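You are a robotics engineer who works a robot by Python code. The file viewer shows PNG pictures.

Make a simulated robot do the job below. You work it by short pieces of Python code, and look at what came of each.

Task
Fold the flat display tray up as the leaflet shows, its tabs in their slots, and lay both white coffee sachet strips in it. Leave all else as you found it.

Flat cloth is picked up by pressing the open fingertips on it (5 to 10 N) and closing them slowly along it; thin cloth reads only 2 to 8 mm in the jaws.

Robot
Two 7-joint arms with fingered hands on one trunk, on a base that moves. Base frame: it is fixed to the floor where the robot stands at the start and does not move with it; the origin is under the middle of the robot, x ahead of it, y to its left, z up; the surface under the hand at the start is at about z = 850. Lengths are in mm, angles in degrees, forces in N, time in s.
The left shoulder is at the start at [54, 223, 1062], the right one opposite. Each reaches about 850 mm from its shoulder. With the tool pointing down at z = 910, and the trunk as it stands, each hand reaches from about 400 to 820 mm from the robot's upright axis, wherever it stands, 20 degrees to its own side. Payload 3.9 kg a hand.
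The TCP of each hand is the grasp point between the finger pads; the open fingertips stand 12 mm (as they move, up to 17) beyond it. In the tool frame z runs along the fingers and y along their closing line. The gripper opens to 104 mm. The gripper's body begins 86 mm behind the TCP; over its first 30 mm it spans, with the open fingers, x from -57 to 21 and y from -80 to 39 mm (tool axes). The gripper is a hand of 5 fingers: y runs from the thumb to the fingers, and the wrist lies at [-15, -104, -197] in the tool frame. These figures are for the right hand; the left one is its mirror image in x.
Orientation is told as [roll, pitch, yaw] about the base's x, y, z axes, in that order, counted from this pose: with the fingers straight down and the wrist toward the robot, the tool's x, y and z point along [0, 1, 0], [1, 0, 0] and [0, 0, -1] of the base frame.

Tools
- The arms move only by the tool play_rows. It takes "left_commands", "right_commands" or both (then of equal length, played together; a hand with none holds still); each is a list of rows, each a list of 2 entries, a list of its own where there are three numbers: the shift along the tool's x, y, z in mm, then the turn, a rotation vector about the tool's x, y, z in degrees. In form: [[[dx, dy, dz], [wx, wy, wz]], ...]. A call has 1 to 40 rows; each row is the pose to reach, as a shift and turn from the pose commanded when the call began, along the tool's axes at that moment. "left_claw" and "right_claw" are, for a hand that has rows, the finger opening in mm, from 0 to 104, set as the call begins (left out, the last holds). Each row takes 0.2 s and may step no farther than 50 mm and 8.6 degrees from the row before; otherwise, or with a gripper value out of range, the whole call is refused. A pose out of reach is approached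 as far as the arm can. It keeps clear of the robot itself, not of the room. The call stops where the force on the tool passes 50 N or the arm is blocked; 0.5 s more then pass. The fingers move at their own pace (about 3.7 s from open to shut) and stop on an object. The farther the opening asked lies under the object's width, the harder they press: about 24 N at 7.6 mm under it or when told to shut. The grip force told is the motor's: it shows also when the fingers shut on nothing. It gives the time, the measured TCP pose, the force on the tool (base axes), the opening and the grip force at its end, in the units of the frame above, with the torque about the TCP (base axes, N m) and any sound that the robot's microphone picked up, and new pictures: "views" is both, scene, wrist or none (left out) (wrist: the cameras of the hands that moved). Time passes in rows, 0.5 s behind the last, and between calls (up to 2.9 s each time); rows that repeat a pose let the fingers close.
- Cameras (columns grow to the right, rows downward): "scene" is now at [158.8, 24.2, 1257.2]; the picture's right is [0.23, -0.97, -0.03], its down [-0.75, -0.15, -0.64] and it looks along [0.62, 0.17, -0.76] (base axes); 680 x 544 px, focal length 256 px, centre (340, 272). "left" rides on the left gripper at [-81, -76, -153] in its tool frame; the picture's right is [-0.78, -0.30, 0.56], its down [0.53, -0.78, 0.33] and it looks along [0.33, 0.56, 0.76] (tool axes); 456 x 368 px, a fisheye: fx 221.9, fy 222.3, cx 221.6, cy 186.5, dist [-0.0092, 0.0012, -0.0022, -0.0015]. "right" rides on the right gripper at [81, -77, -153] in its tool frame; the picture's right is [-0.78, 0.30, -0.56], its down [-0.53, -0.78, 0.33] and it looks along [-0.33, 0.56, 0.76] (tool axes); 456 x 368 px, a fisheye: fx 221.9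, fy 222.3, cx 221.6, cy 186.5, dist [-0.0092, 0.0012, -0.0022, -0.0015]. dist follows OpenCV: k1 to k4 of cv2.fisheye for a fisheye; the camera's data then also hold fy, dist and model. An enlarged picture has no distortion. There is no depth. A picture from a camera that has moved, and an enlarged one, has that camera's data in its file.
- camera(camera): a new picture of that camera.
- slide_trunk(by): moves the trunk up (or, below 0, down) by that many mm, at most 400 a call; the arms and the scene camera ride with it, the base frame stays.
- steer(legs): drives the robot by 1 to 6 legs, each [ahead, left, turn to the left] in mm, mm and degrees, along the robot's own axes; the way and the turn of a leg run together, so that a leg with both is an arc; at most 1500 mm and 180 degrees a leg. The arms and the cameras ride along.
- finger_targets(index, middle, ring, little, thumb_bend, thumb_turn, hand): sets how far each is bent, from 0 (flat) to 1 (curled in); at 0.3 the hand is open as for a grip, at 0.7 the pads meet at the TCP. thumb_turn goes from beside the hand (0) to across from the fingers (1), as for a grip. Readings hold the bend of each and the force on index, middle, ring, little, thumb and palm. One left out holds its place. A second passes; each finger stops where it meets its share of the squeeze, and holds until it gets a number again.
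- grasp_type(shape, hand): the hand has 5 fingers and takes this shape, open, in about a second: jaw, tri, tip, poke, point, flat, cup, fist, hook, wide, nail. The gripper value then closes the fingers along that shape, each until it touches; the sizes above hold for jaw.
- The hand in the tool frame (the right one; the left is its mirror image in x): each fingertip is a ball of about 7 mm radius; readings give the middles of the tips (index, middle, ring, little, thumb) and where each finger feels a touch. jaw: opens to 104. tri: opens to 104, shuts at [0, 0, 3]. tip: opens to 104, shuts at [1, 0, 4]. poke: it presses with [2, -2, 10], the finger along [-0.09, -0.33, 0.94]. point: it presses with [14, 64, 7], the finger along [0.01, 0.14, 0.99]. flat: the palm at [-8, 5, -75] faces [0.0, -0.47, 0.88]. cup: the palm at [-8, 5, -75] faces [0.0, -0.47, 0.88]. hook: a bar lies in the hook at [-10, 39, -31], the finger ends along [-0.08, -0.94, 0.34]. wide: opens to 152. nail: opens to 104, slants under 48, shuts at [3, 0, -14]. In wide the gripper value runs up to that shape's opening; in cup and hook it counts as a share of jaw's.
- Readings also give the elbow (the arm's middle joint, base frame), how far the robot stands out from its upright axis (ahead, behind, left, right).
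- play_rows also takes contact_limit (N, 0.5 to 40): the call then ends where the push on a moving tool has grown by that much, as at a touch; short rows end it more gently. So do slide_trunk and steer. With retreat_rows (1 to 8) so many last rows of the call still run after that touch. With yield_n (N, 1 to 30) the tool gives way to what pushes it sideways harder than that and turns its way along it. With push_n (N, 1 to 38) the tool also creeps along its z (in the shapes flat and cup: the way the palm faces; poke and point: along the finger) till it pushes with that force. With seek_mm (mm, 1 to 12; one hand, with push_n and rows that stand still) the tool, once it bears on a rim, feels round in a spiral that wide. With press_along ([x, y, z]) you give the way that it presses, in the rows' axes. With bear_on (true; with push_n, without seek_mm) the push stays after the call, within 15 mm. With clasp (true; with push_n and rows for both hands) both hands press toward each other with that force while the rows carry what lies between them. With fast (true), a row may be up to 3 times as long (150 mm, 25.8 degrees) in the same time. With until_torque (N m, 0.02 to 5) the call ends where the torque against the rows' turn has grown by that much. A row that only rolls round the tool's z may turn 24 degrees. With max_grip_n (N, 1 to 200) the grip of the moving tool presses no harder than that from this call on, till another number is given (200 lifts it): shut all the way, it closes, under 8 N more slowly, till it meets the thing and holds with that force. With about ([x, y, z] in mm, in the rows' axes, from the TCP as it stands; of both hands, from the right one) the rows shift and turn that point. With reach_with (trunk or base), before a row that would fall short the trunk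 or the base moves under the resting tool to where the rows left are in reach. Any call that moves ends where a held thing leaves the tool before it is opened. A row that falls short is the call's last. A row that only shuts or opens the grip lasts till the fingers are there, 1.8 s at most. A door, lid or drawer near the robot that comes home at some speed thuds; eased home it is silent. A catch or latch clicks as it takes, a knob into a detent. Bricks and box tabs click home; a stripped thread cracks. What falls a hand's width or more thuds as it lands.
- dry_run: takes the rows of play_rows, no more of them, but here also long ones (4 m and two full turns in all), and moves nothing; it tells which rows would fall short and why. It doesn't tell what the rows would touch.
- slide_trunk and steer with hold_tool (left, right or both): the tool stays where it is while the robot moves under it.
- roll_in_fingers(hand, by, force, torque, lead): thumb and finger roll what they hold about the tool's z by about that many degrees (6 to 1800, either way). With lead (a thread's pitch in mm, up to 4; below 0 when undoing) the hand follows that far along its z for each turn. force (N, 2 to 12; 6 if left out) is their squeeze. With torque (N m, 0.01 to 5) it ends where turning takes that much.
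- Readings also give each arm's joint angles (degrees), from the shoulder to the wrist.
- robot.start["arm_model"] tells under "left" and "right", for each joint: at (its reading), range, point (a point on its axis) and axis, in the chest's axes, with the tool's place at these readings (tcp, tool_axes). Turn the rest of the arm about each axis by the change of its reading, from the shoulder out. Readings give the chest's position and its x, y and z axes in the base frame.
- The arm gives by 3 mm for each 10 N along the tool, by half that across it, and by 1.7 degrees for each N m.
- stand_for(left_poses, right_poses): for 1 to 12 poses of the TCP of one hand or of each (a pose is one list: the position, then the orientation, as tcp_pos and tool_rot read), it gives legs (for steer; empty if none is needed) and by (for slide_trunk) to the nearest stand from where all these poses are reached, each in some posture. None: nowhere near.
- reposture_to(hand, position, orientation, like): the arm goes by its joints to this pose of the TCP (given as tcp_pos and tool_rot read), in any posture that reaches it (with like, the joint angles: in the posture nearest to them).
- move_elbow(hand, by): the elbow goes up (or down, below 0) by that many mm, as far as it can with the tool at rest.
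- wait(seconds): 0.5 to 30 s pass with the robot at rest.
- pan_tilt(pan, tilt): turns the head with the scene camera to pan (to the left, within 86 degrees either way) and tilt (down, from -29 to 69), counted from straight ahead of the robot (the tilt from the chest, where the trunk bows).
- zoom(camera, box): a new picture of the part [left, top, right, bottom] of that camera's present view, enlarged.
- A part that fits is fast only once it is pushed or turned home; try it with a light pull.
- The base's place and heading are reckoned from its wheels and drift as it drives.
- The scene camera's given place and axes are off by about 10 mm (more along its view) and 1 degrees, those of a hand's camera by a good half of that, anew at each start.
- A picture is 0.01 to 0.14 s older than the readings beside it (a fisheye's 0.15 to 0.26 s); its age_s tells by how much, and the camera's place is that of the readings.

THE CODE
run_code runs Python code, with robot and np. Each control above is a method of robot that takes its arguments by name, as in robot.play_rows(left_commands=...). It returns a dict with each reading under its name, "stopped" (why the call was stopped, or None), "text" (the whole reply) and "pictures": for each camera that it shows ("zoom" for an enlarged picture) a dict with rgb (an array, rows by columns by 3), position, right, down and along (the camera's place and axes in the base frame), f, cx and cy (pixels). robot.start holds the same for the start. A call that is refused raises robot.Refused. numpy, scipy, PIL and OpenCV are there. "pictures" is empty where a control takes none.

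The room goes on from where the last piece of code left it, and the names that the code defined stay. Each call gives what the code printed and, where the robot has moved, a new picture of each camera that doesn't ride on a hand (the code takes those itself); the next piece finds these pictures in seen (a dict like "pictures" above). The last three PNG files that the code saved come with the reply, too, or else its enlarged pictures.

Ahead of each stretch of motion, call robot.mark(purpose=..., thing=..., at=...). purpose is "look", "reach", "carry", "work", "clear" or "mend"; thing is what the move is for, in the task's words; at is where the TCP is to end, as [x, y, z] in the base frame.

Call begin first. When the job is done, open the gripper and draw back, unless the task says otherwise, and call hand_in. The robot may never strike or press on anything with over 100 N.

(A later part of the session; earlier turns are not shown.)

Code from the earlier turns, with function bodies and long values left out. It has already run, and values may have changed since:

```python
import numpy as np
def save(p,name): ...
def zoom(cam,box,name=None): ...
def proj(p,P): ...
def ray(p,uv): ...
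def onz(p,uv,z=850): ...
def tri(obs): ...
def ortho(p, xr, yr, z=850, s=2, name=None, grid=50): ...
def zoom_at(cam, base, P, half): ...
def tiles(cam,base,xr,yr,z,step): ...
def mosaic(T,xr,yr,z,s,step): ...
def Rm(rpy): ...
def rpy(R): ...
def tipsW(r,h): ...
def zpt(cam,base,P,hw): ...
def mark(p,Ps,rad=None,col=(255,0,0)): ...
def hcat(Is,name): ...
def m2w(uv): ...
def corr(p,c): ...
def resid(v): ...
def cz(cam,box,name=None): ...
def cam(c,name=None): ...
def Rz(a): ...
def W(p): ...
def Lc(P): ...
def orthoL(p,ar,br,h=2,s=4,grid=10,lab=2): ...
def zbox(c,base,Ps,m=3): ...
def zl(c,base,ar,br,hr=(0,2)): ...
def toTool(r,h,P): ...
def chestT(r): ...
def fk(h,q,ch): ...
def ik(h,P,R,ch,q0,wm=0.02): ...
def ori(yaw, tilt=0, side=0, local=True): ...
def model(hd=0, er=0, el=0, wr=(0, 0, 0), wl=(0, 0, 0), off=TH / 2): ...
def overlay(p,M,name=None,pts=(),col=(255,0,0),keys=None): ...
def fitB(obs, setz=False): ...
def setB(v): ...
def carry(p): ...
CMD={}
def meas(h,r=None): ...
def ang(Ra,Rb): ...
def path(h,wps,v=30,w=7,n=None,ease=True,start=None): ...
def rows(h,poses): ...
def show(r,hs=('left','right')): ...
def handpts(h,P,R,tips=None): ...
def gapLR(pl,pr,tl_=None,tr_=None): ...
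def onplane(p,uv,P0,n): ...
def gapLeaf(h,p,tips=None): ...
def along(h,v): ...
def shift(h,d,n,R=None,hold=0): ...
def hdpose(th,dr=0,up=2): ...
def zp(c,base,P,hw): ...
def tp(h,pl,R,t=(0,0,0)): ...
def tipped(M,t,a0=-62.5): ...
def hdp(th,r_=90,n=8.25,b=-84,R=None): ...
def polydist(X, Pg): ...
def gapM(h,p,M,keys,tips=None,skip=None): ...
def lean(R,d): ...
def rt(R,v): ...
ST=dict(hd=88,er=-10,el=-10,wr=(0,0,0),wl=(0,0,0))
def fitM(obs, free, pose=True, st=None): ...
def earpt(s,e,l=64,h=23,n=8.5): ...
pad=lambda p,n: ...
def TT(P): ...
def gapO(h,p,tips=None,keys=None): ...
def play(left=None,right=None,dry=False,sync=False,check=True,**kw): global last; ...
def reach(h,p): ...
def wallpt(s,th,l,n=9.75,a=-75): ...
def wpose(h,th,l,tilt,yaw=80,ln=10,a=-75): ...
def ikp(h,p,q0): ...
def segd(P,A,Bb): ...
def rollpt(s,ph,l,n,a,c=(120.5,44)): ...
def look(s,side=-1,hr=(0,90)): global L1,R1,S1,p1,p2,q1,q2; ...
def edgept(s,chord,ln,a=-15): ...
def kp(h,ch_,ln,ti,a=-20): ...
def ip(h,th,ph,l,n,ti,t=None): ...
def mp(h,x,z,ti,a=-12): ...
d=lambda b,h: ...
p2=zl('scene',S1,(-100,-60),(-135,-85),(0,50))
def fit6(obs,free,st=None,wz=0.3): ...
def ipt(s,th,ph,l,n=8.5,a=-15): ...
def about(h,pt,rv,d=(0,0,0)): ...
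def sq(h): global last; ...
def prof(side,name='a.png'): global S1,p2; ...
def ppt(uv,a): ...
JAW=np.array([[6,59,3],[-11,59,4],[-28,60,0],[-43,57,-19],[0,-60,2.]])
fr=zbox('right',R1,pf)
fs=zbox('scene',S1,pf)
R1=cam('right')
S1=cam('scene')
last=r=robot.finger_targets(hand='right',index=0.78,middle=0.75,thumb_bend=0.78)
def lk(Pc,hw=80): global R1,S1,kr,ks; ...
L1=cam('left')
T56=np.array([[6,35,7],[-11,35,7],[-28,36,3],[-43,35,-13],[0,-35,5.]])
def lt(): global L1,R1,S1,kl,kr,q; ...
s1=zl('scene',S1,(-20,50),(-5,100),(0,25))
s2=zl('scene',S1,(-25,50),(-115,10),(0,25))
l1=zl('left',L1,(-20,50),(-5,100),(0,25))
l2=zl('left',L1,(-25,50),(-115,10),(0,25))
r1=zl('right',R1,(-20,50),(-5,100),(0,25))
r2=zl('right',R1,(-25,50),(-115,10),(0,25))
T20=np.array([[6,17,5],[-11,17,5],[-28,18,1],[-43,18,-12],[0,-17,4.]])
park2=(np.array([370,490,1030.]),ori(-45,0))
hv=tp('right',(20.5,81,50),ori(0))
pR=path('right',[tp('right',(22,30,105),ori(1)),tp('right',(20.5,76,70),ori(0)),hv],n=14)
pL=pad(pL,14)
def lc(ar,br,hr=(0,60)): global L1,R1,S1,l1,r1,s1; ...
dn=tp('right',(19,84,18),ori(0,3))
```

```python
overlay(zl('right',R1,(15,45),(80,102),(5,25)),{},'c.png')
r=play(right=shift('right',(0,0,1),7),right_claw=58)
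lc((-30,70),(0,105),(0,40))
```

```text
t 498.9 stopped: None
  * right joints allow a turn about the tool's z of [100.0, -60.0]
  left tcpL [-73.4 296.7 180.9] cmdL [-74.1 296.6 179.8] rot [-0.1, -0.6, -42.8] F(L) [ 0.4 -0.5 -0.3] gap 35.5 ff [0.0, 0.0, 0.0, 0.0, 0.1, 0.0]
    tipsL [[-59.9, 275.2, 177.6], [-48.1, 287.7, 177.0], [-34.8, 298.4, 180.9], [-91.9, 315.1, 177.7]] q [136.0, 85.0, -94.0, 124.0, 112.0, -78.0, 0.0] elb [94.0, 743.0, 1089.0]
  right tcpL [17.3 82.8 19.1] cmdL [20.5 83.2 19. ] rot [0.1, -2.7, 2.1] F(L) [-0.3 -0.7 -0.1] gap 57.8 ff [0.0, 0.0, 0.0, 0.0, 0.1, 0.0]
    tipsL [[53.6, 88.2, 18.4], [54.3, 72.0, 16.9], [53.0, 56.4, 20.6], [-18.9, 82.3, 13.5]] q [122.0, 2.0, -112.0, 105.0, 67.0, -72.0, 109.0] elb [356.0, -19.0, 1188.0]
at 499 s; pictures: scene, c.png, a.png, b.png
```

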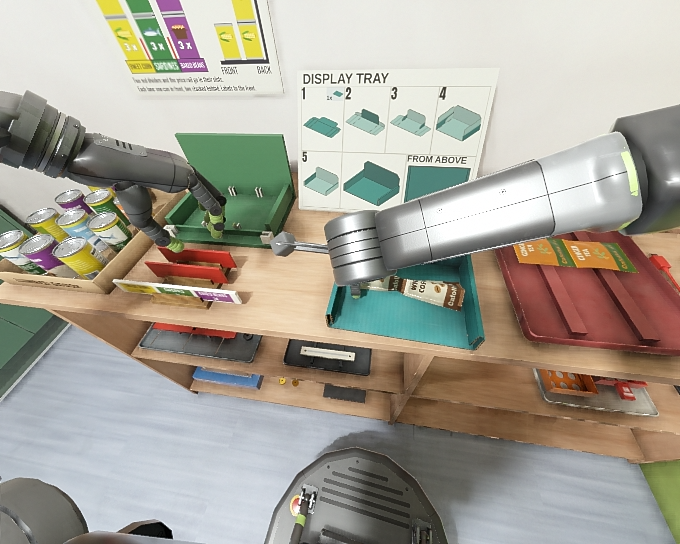

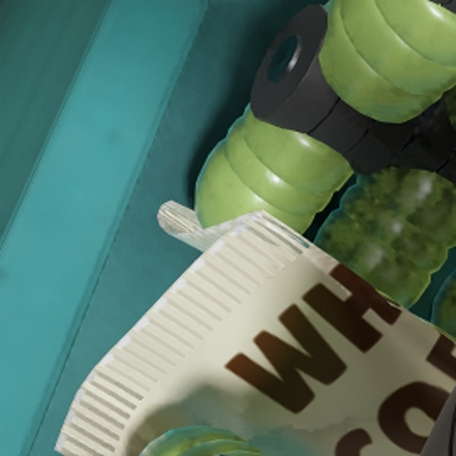

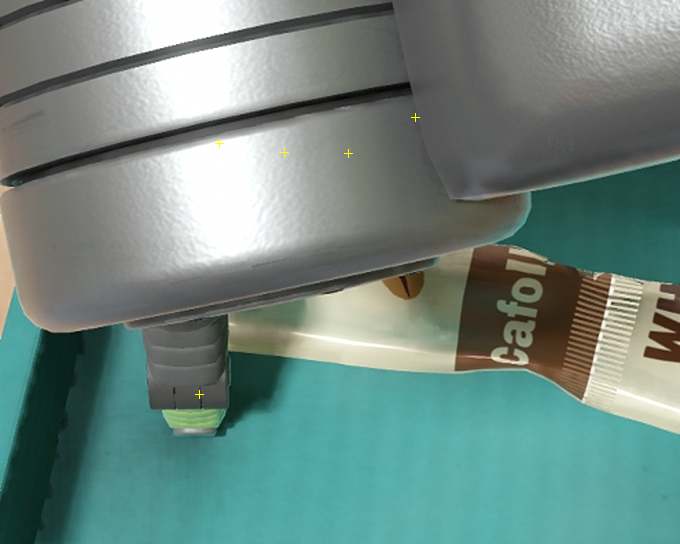

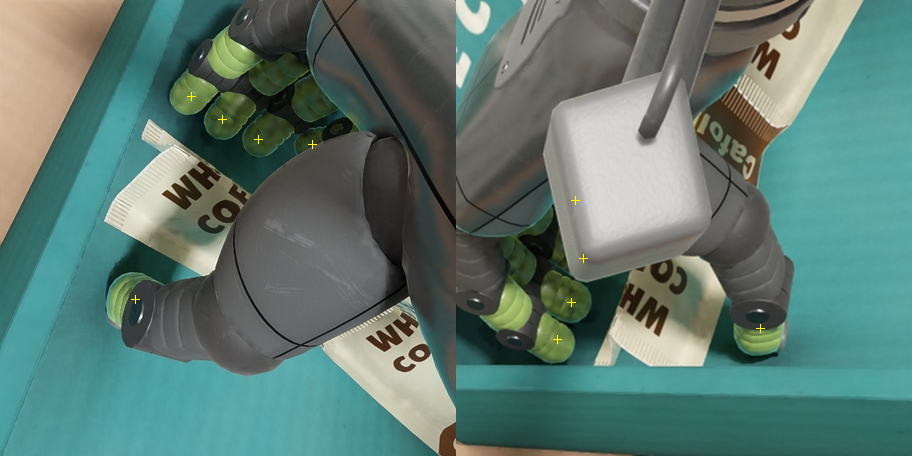

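```python
RW=ori(-3.7,1);tW=(3,0,4.5)
hv=tp('right',(0,116.5,60),RW,tW)
P0,R0h=CMD['right']
pR=path('right',[(P0+[-3,2,35],R0h),tp('right',(5,106,66),RW,tW),hv],n=9)
print([gapM('right',p,model(**ST),['hd','w1_2','w1_1'],JAW) for p in pR],round(gapLR(CMD['left'],hv,None,JAW)))
robot.mark(purpose='work',thing='display tray left tabs, pressing them home',at=(hv[0]-[0,0,10]).round().tolist())
r=play(right=pR,right_claw=80)
lc((-70,70),(95,135),(0,70));prof(1,'c.png')
```

```text
[3, 4, 6, 8, 12, 17, 17, 12, 10] 28
t 501.2 stopped: None
  * right joints allow a turn about the tool's z of [60.0, -190.0]
  left tcpL [-73.6 296.6 181.2] cmdL [-74.1 296.6 179.8] rot [-0.1, -0.6, -42.8] F(L) [0.2 0.3 0.7] gap 35.5 ff [0.0, 0.0, 0.1, 0.0, 0.0, 0.1]
    tipsL [[-60.0, 275.1, 177.9], [-48.2, 287.6, 177.3], [-35.0, 298.3, 181.2], [-92.0, 315.0, 178.0]] q [136.0, 85.0, -94.0, 124.0, 112.0, -78.0, 1.0] elb [93.0, 744.0, 1087.0]
  right tcpL [ -2.2 112.3  65.3] cmdL [  1.2 112.7  64.5] rot [0.1, -0.8, -1.5] F(L) [-0.3  0.5  0.2] gap 78.2 ff [0.1, 0.1, 0.0, 0.0, 0.0, 0.0]
    tipsL [[44.9, 115.3, 62.0], [44.3, 98.7, 62.1], [43.6, 82.0, 65.9], [-50.4, 114.5, 61.4]] q [124.0, -2.0, -104.0, 101.0, 75.0, -80.0, 107.0] elb [349.0, 4.0, 1198.0]
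at 501 s; pictures: scene, a.png, b.png, c.png
```

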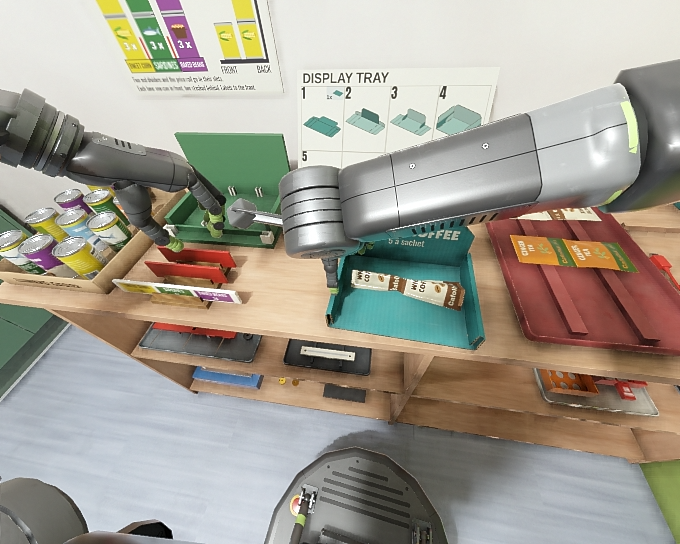

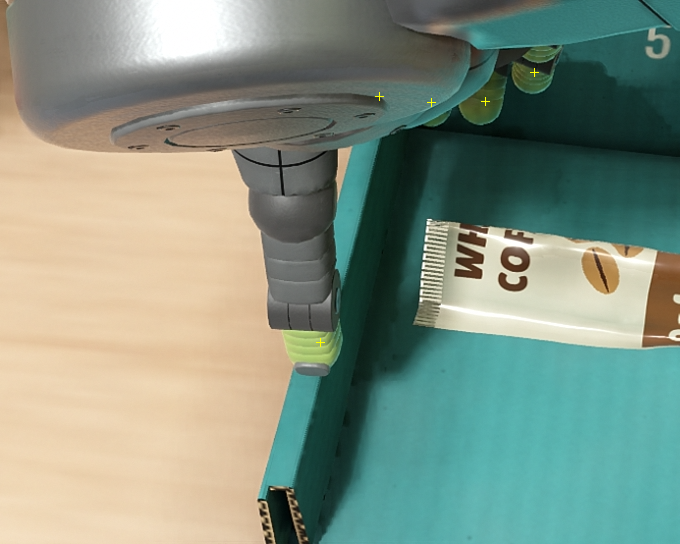

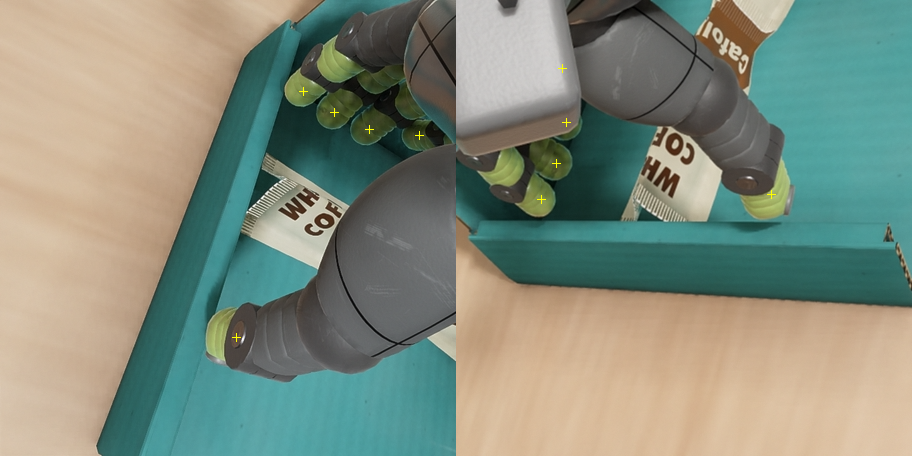

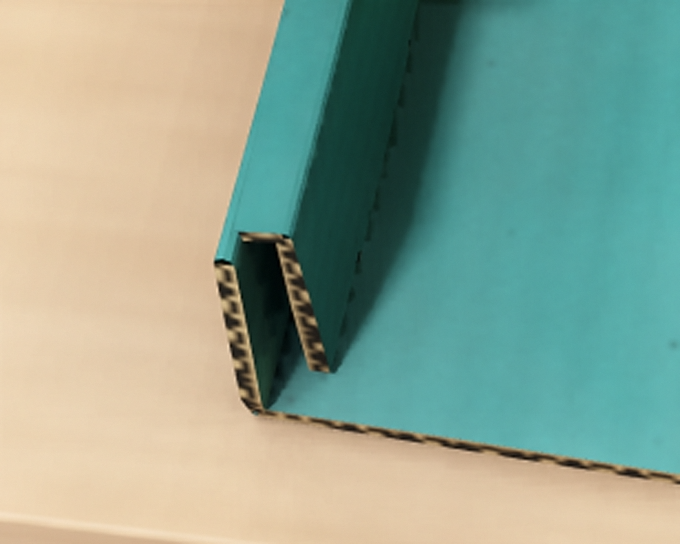

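```python
print([Lc(onz(r1,uv,894.7)).round(1) for uv in[(283,40),(150,400),(240,70),(105,410)]],ppt((285,238),-87),ppt((244,236),-87),ppt((320,371),-83.8))
before=overlay(p2,{})
pR=path('right',[(CMD['right'][0]+[0,1.5,-9],RW),(CMD['right'][0]+[0,1.5,-17],RW)],n=6)
r=play(right=pR+[pR[-1]],contact_limit=16)
prof(1,'b.png');hcat([before.crop((150,150,450,450)).resize((600,600)),overlay(p2,{}).crop((150,150,450,450)).resize((600,600))],'c.png')
```

```text
[array([ 77.7, 123.7,  44.5]), array([-72.6, 127.9,  44.5]), array([ 49.9, 138.2,  44.5]), array([-78.2, 140.1,  44.5])] [-87.  116.1  43.8] [-87.  121.4  42.8] [-83.8 115.1   4.2]
t 503.3 stopped: stopped in row 7 (right hand): the force on the tool changed by as much as was asked; the commanded pose now lies on the row's line, as far along as the tool got
  * right_touch [[4.6, 49.8, 11.0], None, None, None, [-2.0, -52.4, 11.0]]
  * right joints allow a turn about the tool's z of [70.0, -190.0]
  * stopped in row 7 (right hand) the force on the tool changed by as much as was asked; the commanded pose now lies on the row's line, as far along as the tool got
  left tcpL [-73.6 296.7 181.1] cmdL [-74.1 296.6 179.8] rot [-0.1, -0.6, -42.8] F(L) [ 0.6 -0.6  0.3] gap 35.5 ff [0.0, 0.1, 0.0, 0.0, 0.0, 0.0]
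    tipsL [[-60.1, 275.2, 177.8], [-48.3, 287.7, 177.2], [-35.0, 298.4, 181.1], [-92.1, 315.1, 177.9]] q [136.0, 85.0, -94.0, 123.0, 112.0, -78.0, 0.0] elb [93.0, 744.0, 1087.0]
  right tcpL [ -2.2 113.6  55.8] cmdL [ -1.6 114.6  54.8] rot [0.0, 0.1, -1.4] F(L) [0.7 0.4 2.5] gap 82.7 ff [0.7, 0.1, 0.0, 0.0, 1.8, 0.1]
    tipsL [[44.9, 116.6, 51.7], [44.3, 100.1, 51.9], [43.7, 83.4, 55.7], [-50.5, 116.9, 51.9]] q [114.0, -1.0, -96.0, 100.0, 68.0, -89.0, 104.0] elb [368.0, -6.0, 1149.0]
at 503 s; pictures: scene, b.png, c.png
```

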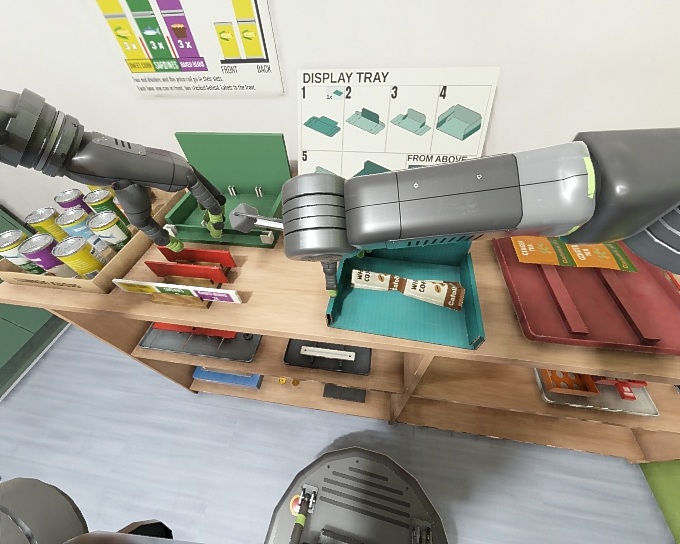

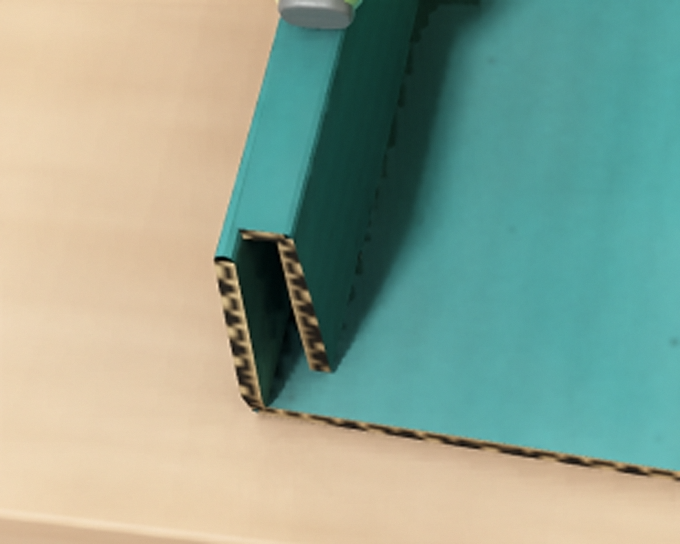

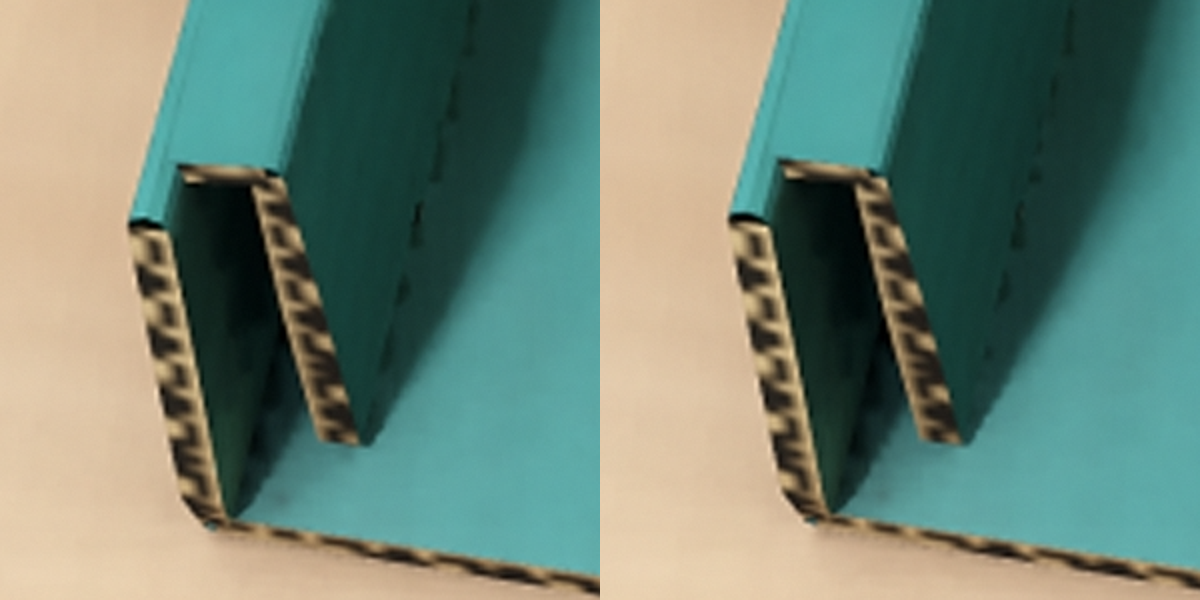

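```python
prof(-1,'a.png');before=overlay(p2,{})
hv=tp('right',(0,-116,57),RW,tW)
P0,R0h=CMD['right']
pR=path('right',[tp('right',(0,108,68),RW,tW),tp('right',(0,0,78),RW,tW),tp('right',(0,-108,68),RW,tW),hv],v=26)
robot.mark(purpose='work',thing='display tray right tabs, pressing them home',at=(hv[0]-[0,0,7]).round().tolist())
r=play(right=pR)
t=Lc(tipsW(r,'right'));db=np.clip(-116.3-(t[0,1]+t[4,1]+1)/2,-3,3);print(db)
P0=CMD['right'][0]
pR=path('right',[(P0+[0,db,-5],RW),(P0+[0,db,-13],RW)],n=5)
r=play(right=pR+[pR[-1]],contact_limit=20)
prof(-1,'a.png');hcat([before.crop((230,200,530,480)).resize((600,560)),overlay(p2,{}).crop((230,200,530,480)).resize((600,560))],'c.png')
prof(1,'b.png')
L1=cam('left');overlay(zl('left',L1,(-90,-20),(-122,-108),(0,12)),{},'a.png')
```

```text
t 506.7 stopped: None
  * right joints allow a turn about the tool's z of [120.0, -240.0]
  left tcpL [-73.6 296.6 181. ] cmdL [-74.1 296.6 179.8] rot [-0.1, -0.6, -42.8] F(L) [0.3 0.4 0.4] gap 35.5 ff [0.1, 0.0, 0.0, 0.0, 0.0, 0.0]
    tipsL [[-60.0, 275.1, 177.7], [-48.2, 287.6, 177.1], [-35.0, 298.3, 181.0], [-92.0, 315.0, 177.8]] q [136.0, 86.0, -94.0, 123.0, 112.0, -78.0, 0.0] elb [90.0, 743.0, 1087.0]
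  right tcpL [   1.5 -119.5   60.6] cmdL [   1.2 -119.8   61.5] rot [0.3, -1.2, -1.7] F(L) [ 0.3  0.3 -0.3] gap 79.7 ff [0.0, 0.0, 0.0, 0.0, 0.0, 0.1]
    tipsL [[48.6, -116.6, 57.6], [48.0, -133.2, 57.7], [47.2, -149.9, 61.5], [-46.3, -116.4, 56.6]] q [116.0, 42.0, -100.0, 128.0, 63.0, -82.0, 90.0] elb [297.0, -236.0, 1135.0]
-0.2640354625768566
t 508.4 stopped: None
  * right_touch [None, None, None, None, [0.7, -54.2, 9.0]]
  * right joints allow a turn about the tool's z of [120.0, -240.0]
  * heard click, click
  left tcpL [-75.1 297.6 179.2] cmdL [-74.1 296.6 179.8] rot [-0.1, -0.6, -42.8] F(L) [ 0.   0.2 -0.1] gap 35.5 ff [0.0, 0.0, 0.0, 0.0, 0.1, 0.0]
    tipsL [[-61.6, 276.2, 175.9], [-49.7, 288.7, 175.3], [-36.5, 299.4, 179.2], [-93.6, 316.0, 176.0]] q [136.0, 86.0, -94.0, 124.0, 112.0, -78.0, 0.0] elb [90.0, 743.0, 1087.0]
  right tcpL [   1.9 -117.8   54. ] cmdL [   1.2 -120.1   48.5] rot [0.6, -0.3, -1.8] F(L) [ 2.4  0.3 16.8] gap 81.4 ff [0.2, 0.0, 0.0, 0.0, 16.1, 0.0]
    tipsL [[49.0, -115.0, 50.3], [48.4, -131.6, 50.3], [47.6, -148.3, 54.0], [-45.9, -114.6, 50.7]] q [115.0, 42.0, -100.0, 127.0, 63.0, -82.0, 90.0] elb [298.0, -235.0, 1131.0]
at 508 s; pictures: scene, c.png, b.png, a.png
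```

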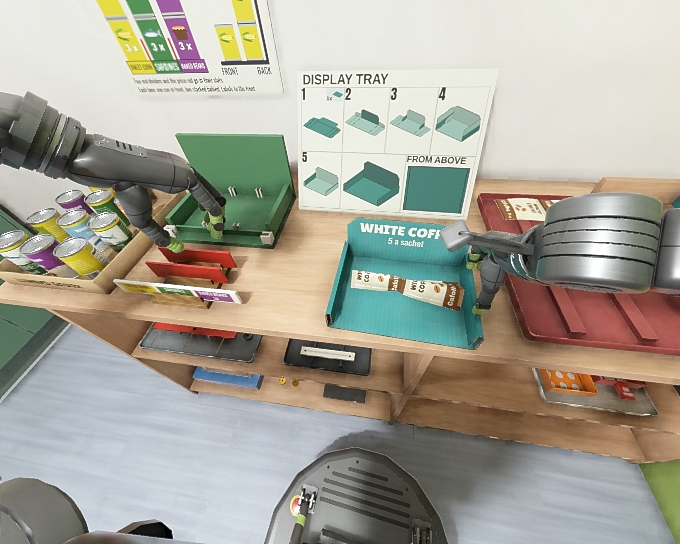

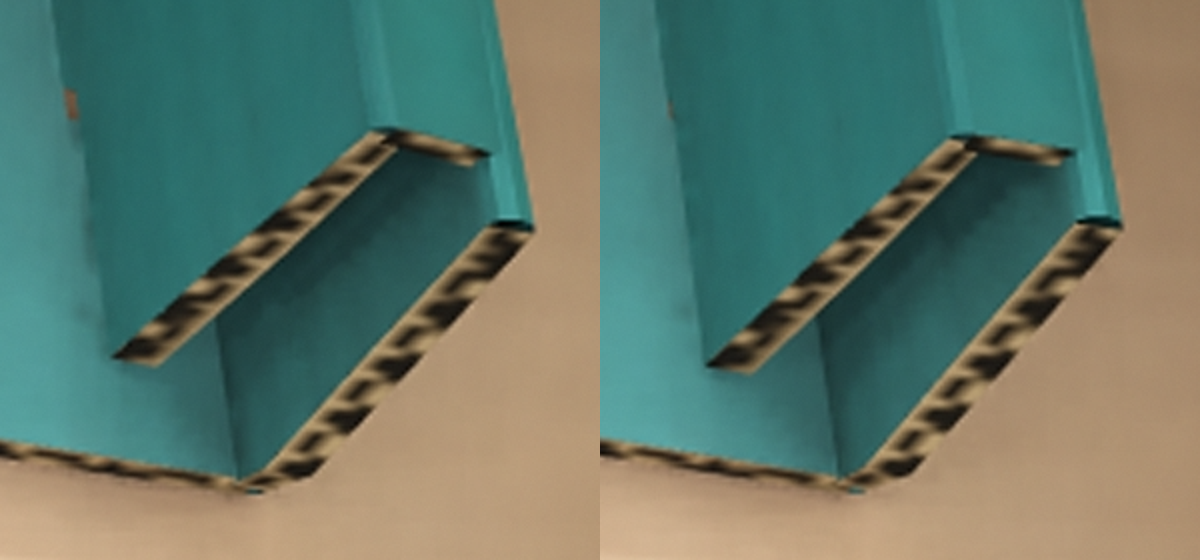

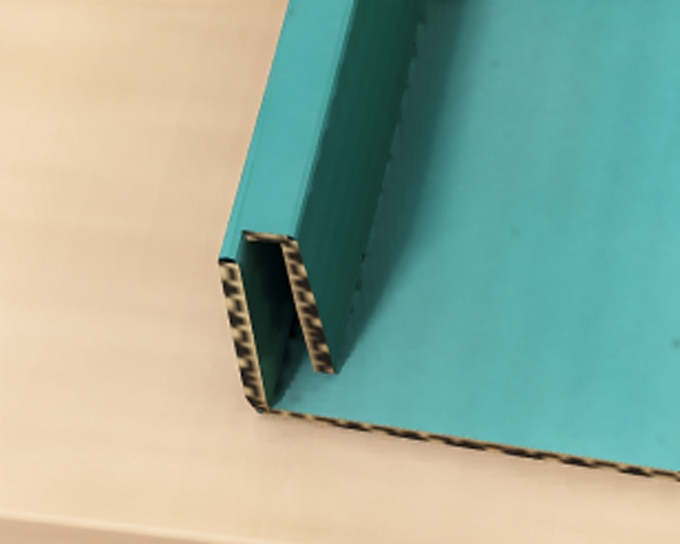

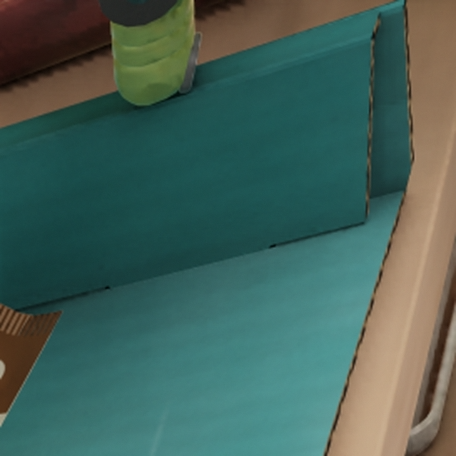

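```python
print('wall',onz(fs,(300,117),850).round(),onz(fs,(50,108),850).round(),'rim',onz(fs,(300,189),870).round(),'leaflet corner',onz(S1,(467,219),850).round())
pressed=overlay(zl('left',L1,(-90,-20),(-122,-108),(0,12)),{})
P0,R0h=CMD['right']
mid=(np.array([600,10,985.]),ori(5,0,local=False))
pR=path('right',[(P0+[0,0,30],R0h),(P0+[25,-25,75],R0h),mid],v=24)
print([gapM('right',p,model(**ST),['hd'],JAW) for p in pR])
robot.mark(purpose='reach',thing='white coffee sachet strip (far)',at=[755,-110,871])
r=play(right=pR,right_claw=93)
L1=cam('left');R1=cam('right','b.png')
hcat([pressed,overlay(zl('left',L1,(-90,-20),(-122,-108),(0,12)),{})],'a.png')
try: overlay(zl('right',R1,(-20,50),(-100,100),(0,30)),{},'c.png')
except Exception as e: print(e)
```

```text
wall [ 919. -157.  850.] [910. -26. 850.] rim [ 812. -122.  870.] leaflet corner [713.  56. 850.]
[25, 26, 27, 27, 34, 41, 48, 58, 71, 88, 84, 83, 83]
t 511.4 stopped: None
  * right joints allow a turn about the tool's z of [120.0, -120.0]
  left tcpL [-74.6 297.  179.8] cmdL [-74.1 296.6 179.8] rot [-0.1, -0.6, -42.8] F(L) [ 0.2 -0.3 -0.1] gap 35.5 ff [0.1, 0.0, 0.0, 0.0, 0.1, 0.0]
    tipsL [[-61.1, 275.6, 176.5], [-49.3, 288.1, 175.9], [-36.0, 298.8, 179.8], [-93.1, 315.4, 176.6]] q [136.0, 86.0, -94.0, 123.0, 112.0, -78.0, 0.0] elb [90.0, 742.0, 1088.0]
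  right tcpL [ 138.  -191.1  135.3] cmdL [ 139.7 -190.9  134.8] rot [0.2, -0.1, 4.9] F(L) [ 0.4 -0.2 -0.2] gap 92.5 ff [0.0, 0.1, 0.0, 0.1, 0.1, 0.0]
    tipsL [[191.0, -182.8, 131.8], [192.8, -199.7, 130.7], [193.0, -215.4, 135.4], [83.1, -193.9, 132.8]] q [117.0, 43.0, -95.0, 94.0, 77.0, -71.0, 50.0] elb [291.0, -240.0, 1137.0]
at 511 s; pictures: scene, b.png, a.png, c.png
```

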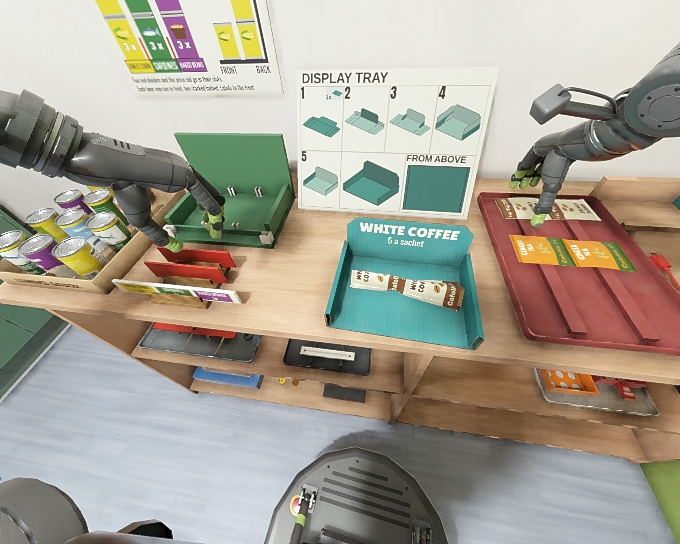

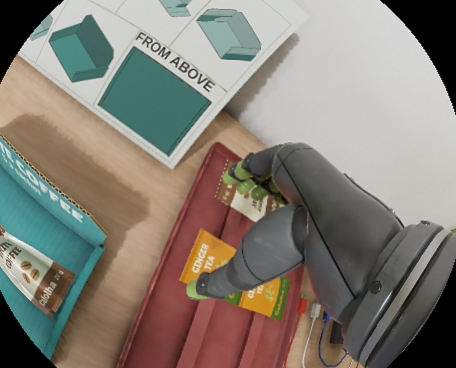

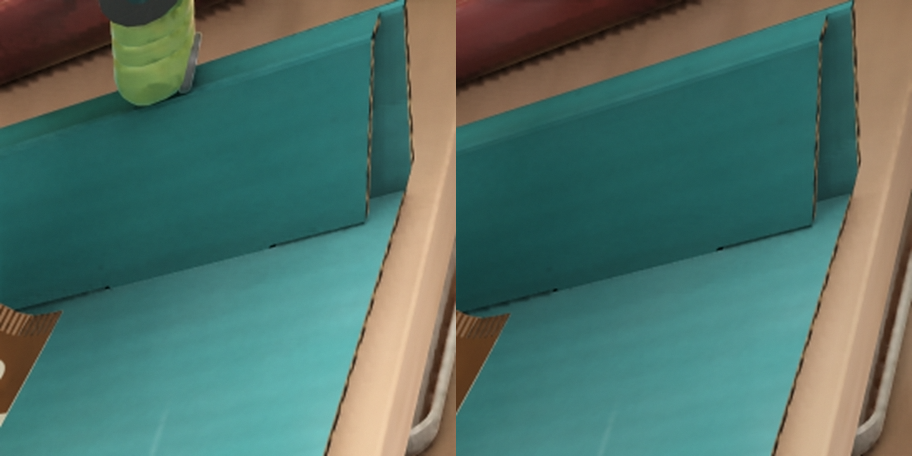

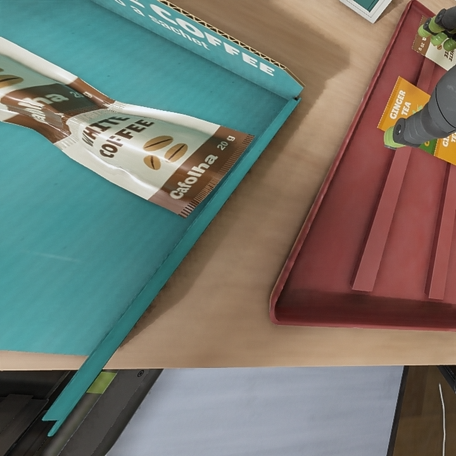

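```python
so=(np.array([752,-108,915.]),ori(7,0,local=False))
pR=path('right',[(np.array([700,-85,965.]),ori(6.5,0,local=False)),so],v=24)
print([round(gapLeaf('right',p,JAW)) for p in pR])
play(right=pR+[(so[0]-[0,0,44],so[1])],dry=True)
r=play(right=pR,right_claw=88)
R1=cam('right');S1=cam('scene')
pts=[np.array([x,y,z]) for x in(700,820) for y in(-160,0) for z in(855,875)]
qr=zbox('right',R1,pts);overlay(qr,{},'a.png',tipsW(last,'right'))
qs=zbox('scene',S1,pts);overlay(qs,{},'b.png',tipsW(last,'right'))
ortho(qr,(690,830),(-150,10),z=868.5,s=5,grid=10,name='c.png');print(tipsW(last,'right').round(1),meas('right')[0])
```

```text
[73, 66, 56, 42, 29, 15, 1, -14, -28, -44, -61, -75, -84, -87]
every row is in reach
right fingertips at the last pose, as now bent (base frame): [[804.0, -96.0, 866.0], [807.0, -113.0, 866.0], [809.0, -129.0, 870.0], [810.0, -144.0, 887.0], [697.0, -115.0, 867.0]]
t 514.6 stopped: None
  * right joints allow a turn about the tool's z of [60.0, -20.0]
  left tcpL [-74.4 297.  179.7] cmdL [-74.1 296.6 179.8] rot [-0.1, -0.6, -42.8] F(L) [-0.2  0.1  0. ] gap 35.5 ff [0.0, 0.0, 0.0, 0.1, 0.0, 0.1]
    tipsL [[-60.9, 275.5, 176.4], [-49.1, 288.0, 175.8], [-35.8, 298.7, 179.7], [-92.9, 315.4, 176.5]] q [136.0, 86.0, -94.0, 124.0, 112.0, -78.0, 0.0] elb [92.0, 742.0, 1091.0]
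  right tcpL [ 287.5 -313.8   63.5] cmdL [ 287.6 -313.9   64.8] rot [0.6, -0.3, 6.9] F(L) [ 0.3  0.4 -1. ] gap 87.1 ff [0.1, 0.0, 0.0, 0.0, 0.0, 0.0]
    tipsL [[338.0, -303.0, 59.6], [339.7, -320.6, 59.7], [341.7, -336.4, 62.4], [235.9, -317.8, 60.2]] q [103.0, 30.0, -90.0, 40.0, 89.0, -57.0, 4.0] elb [344.0, -172.0, 1086.0]
[[ 802.   -95.3  909.8]
 [ 804.3 -112.9  909.9]
 [ 806.8 -128.6  912.6]
 [ 804.8 -144.3  929. ]
 [ 700.4 -113.6  910.4]] [ 751.9 -107.9  913.7]
at 515 s; pictures: scene, a.png, b.png, c.png
```

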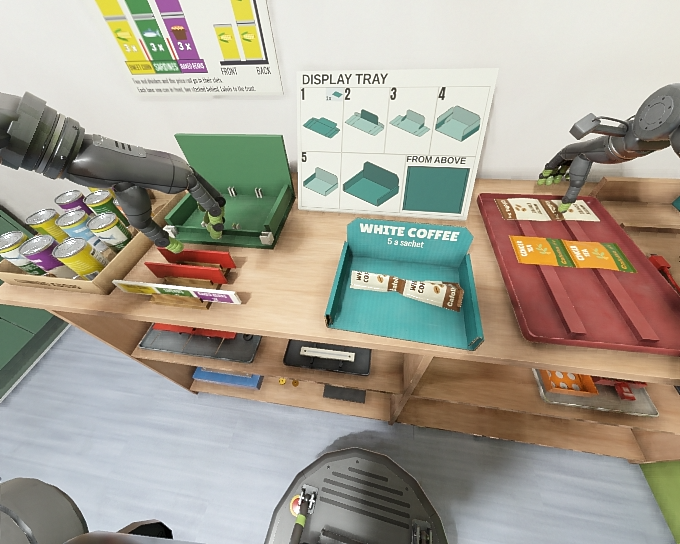

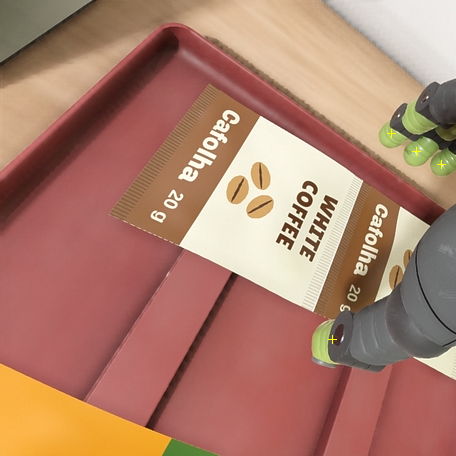

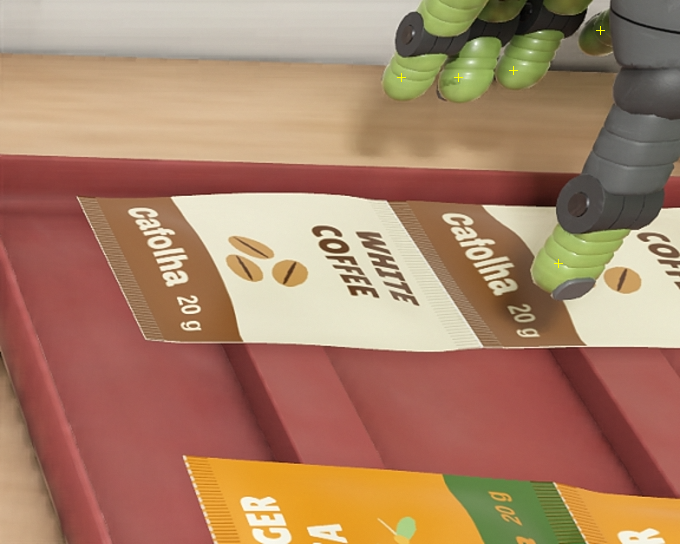

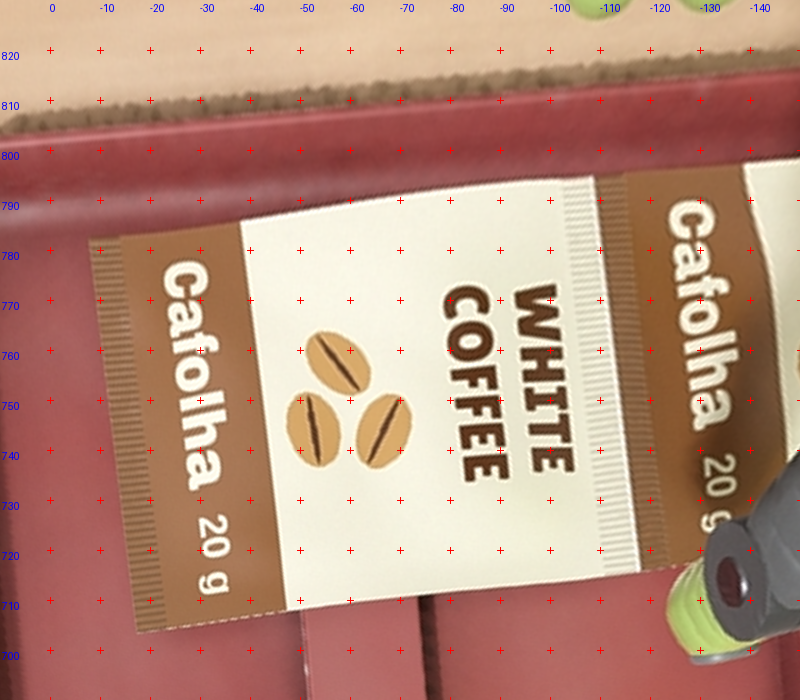

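```python
print('seam z',tri([(qr,(363,181)),(qs,(386,201))]),tri([(qr,(314,312)),(qs,(483,348))]))
RS2=ori(5.7,0.5,local=False)
pR=path('right',[(np.array([749.8,-108.3,895.]),RS2),(np.array([749.5,-108.3,880.]),RS2),(np.array([746,-108.6,875.]),RS2),(np.array([743,-108.9,871.7]),RS2)],n=10)
r=play(right=pR,right_claw=96,contact_limit=4)
G2=np.array([745,-110,868.])
def lg(Pc):
    global R1,S1,qr,qs
    R1=cam('right');S1=cam('scene');pts=[Pc+[x,y,z] for x in(-55,65) for y in(-110,105) for z in(-15,25)]
    qr=zbox('right',R1,pts);overlay(qr,{},'a.png');qs=zbox('scene',S1,pts);overlay(qs,{},'b.png');print(tipsW(last,'right').round(1).tolist(),last['right_grasp_force'],last['right_bend'])
lg(G2)
```

```text
seam z (array([ 794.55, -109.1 ,  868.07]), [np.float64(0.42973731637697204), np.float64(0.42973731637701945)]) (array([ 716.07, -119.66,  866.98]), [np.float64(0.5745766475208992), np.float64(0.5745766475209158)])
t 517.2 stopped: stopped in row 10 (right hand): the force on the tool changed by as much as was asked; the commanded pose now lies on the row's line, as far along as the tool got
  * right_touch [[8.8, 60.5, 8.3], [-11.7, 59.7, 9.5], None, None, None]
  * right joints allow a turn about the tool's z of [60.0, -20.0]
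  * stopped in row 10 (right hand) the force on the tool changed by as much as was asked; the commanded pose now lies on the row's line, as far along as the tool got
  left tcpL [-74.2 297.2 179.4] cmdL [-74.1 296.6 179.8] rot [-0.1, -0.6, -42.9] F(L) [-0.1 -0.6  0.2] gap 35.5 ff [0.0, 0.1, 0.0, 0.0, 0.0, 0.0]
    tipsL [[-60.7, 275.7, 176.1], [-48.9, 288.2, 175.5], [-35.6, 298.9, 179.4], [-92.7, 315.6, 176.2]] q [136.0, 86.0, -94.0, 123.0, 112.0, -78.0, 0.0] elb [90.0, 743.0, 1091.0]
  right tcpL [ 284.6 -313.9   30.2] cmdL [ 285.1 -312.9   29.2] rot [0.5, -1.3, 5.9] F(L) [-1.  -0.4  2.7] gap 94.8 ff [2.0, 1.0, 0.0, 0.0, 0.1, 0.1]
    tipsL [[338.8, -304.7, 27.4], [339.3, -322.4, 27.5], [342.4, -336.9, 31.0], [228.5, -317.1, 26.5]] q [100.0, 31.0, -90.0, 44.0, 86.0, -53.0, 8.0] elb [346.0, -185.0, 1070.0]
[[802.8, -97.1, 877.6], [803.9, -114.8, 877.7], [807.6, -129.1, 881.2], [804.9, -145.1, 898.3], [693.1, -113.2, 876.7]] 0.0 [0.33, 0.34, 0.33, 0.35, 0.33, 0.98]
at 517 s; pictures: scene, a.png, b.png
```

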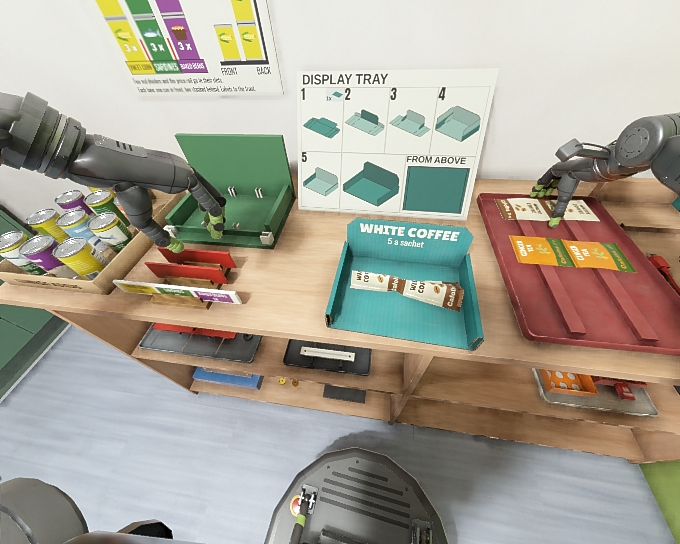

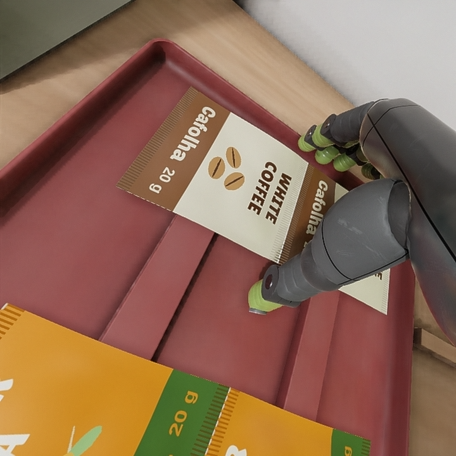

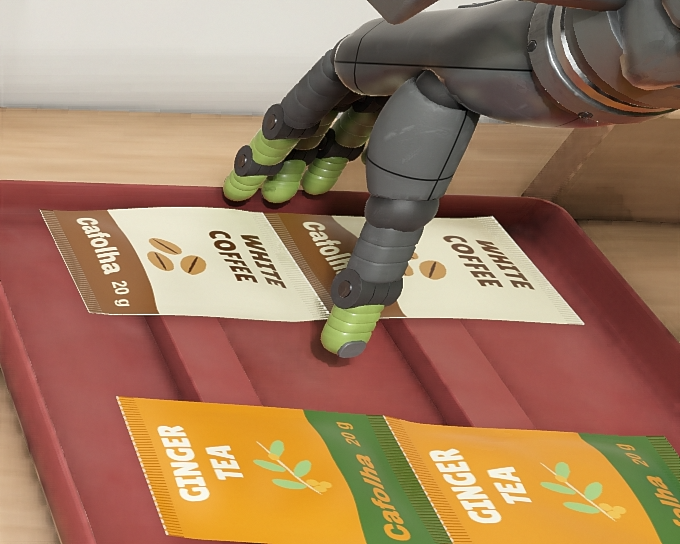

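```python
pR=path('right',[(np.array([745.5,-108.5,879.5]),RS2),(np.array([741,-109,877.]),RS2),(np.array([736,-109.5,876.]),RS2)],n=5)
r=play(right=pR,contact_limit=6)
lg(G2);ortho(qr,(670,830),(-150,10),z=868,s=4,grid=10,name='c.png')
```

```text
t 518.7 stopped: None
  * right joints allow a turn about the tool's z of [70.0, -30.0]
  left tcpL [-74.4 296.9 179.7] cmdL [-74.1 296.6 179.8] rot [-0.1, -0.6, -42.8] F(L) [-0.2 -0.5  0.2] gap 35.5 ff [0.0, 0.0, 0.0, 0.0, 0.0, 0.0]
    tipsL [[-60.9, 275.4, 176.4], [-49.1, 287.9, 175.8], [-35.8, 298.6, 179.7], [-92.9, 315.3, 176.5]] q [136.0, 86.0, -94.0, 124.0, 112.0, -78.0, 0.0] elb [91.0, 743.0, 1089.0]
  right tcpL [ 272.  -316.8   25. ] cmdL [ 271.6 -314.9   25.8] rot [-0.3, 0.2, 5.4] F(L) [0.2 0.2 0.2] gap 96.4 ff [0.1, 0.1, 0.0, 0.1, 0.0, 0.0]
    tipsL [[324.5, -307.3, 20.0], [328.3, -324.6, 21.0], [329.6, -340.3, 24.7], [215.8, -319.5, 22.8]] q [100.0, 34.0, -92.0, 50.0, 84.0, -54.0, 12.0] elb [335.0, -196.0, 1071.0]
[[788.7, -100.2, 870.2], [793.0, -117.3, 871.2], [794.9, -132.9, 874.9], [793.1, -148.1, 891.9], [680.5, -116.0, 873.0]] 0.0 [0.33, 0.33, 0.33, 0.35, 0.33, 0.98]
at 519 s; pictures: scene, a.png, b.png, c.png
```

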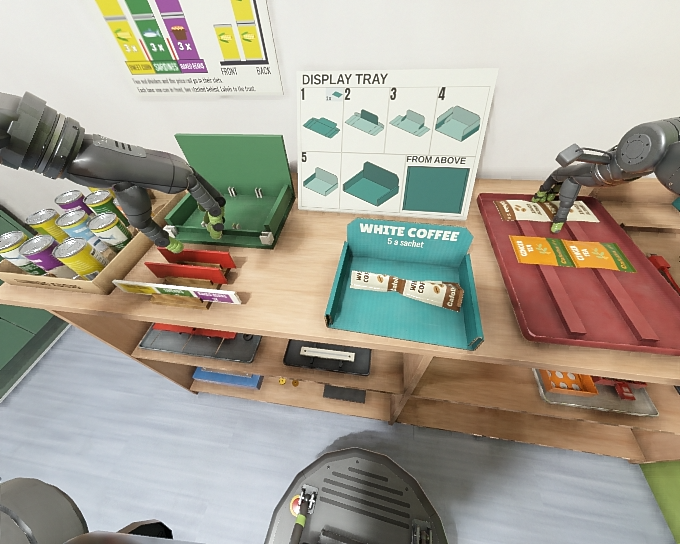

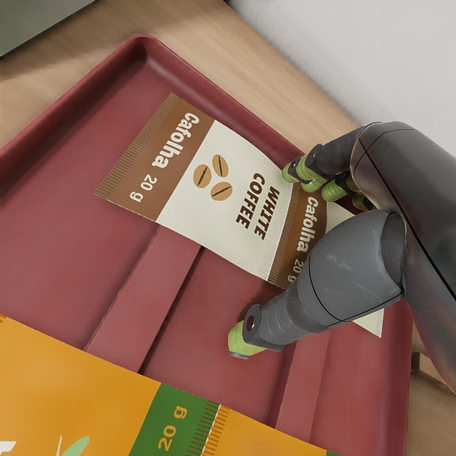

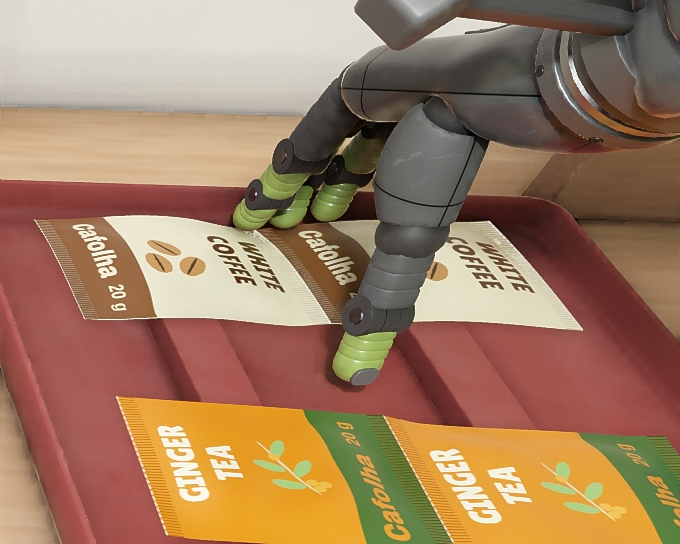

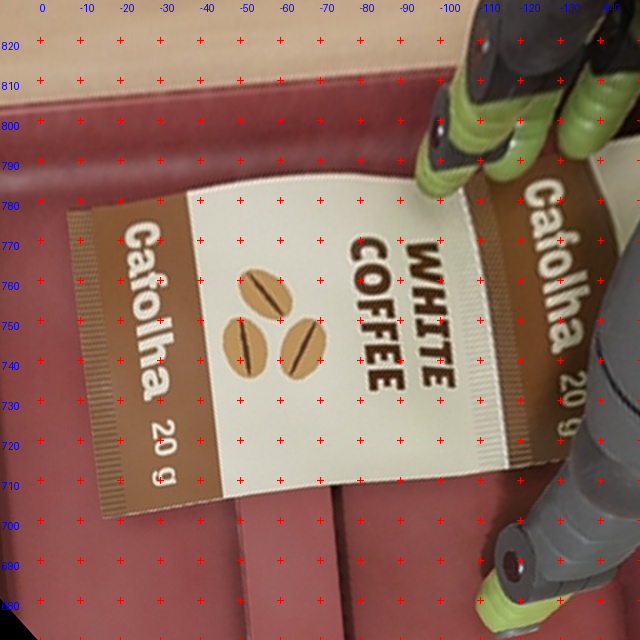

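```python
RS3=ori(4.5,0.5,local=False)
pR=path('right',[(np.array([743,-108.5,876.]),RS3),(np.array([744.5,-108.3,873.]),RS3),(np.array([744,-108.3,868.3]),RS3)],n=5)
r=play(right=pR,contact_limit=5)
lg(G2);ortho(qr,(670,830),(-150,10),z=868,s=4,grid=10,name='c.png')
```

```text
t 520.2 stopped: None
  * right_touch [None, [-11.1, 65.7, -4.6], None, None, None]
  * right joints allow a turn about the tool's z of [60.0, -20.0]
  left tcpL [-74.5 297.  179.6] cmdL [-74.1 296.6 179.8] rot [-0.1, -0.6, -42.8] F(L) [-0.6 -0.4 -0.2] gap 35.5 ff [0.0, 0.0, 0.0, 0.0, 0.0, 0.0]
    tipsL [[-61.0, 275.6, 176.3], [-49.2, 288.0, 175.7], [-35.9, 298.8, 179.6], [-93.0, 315.4, 176.4]] q [136.0, 86.0, -94.0, 124.0, 112.0, -78.0, 0.0] elb [91.0, 743.0, 1089.0]
  right tcpL [ 279.6 -317.    16.3] cmdL [ 279.6 -314.    18.1] rot [-0.2, -0.2, 4.2] F(L) [-1.7 -0.3  2.7] gap 96.1 ff [0.0, 3.1, 0.0, 0.0, 0.0, 0.1]
    tipsL [[332.3, -308.6, 11.7], [334.1, -325.8, 12.1], [336.7, -341.6, 16.4], [223.4, -318.5, 13.7]] q [99.0, 32.0, -91.0, 46.0, 84.0, -53.0, 12.0] elb [339.0, -186.0, 1063.0]
[[796.5, -101.2, 861.9], [798.9, -118.3, 862.3], [802.0, -134.0, 866.6], [799.8, -149.2, 883.5], [688.0, -114.7, 863.9]] 0.0 [0.33, 0.34, 0.33, 0.35, 0.33, 0.98]
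at 520 s; pictures: scene, a.png, b.png, c.png
```

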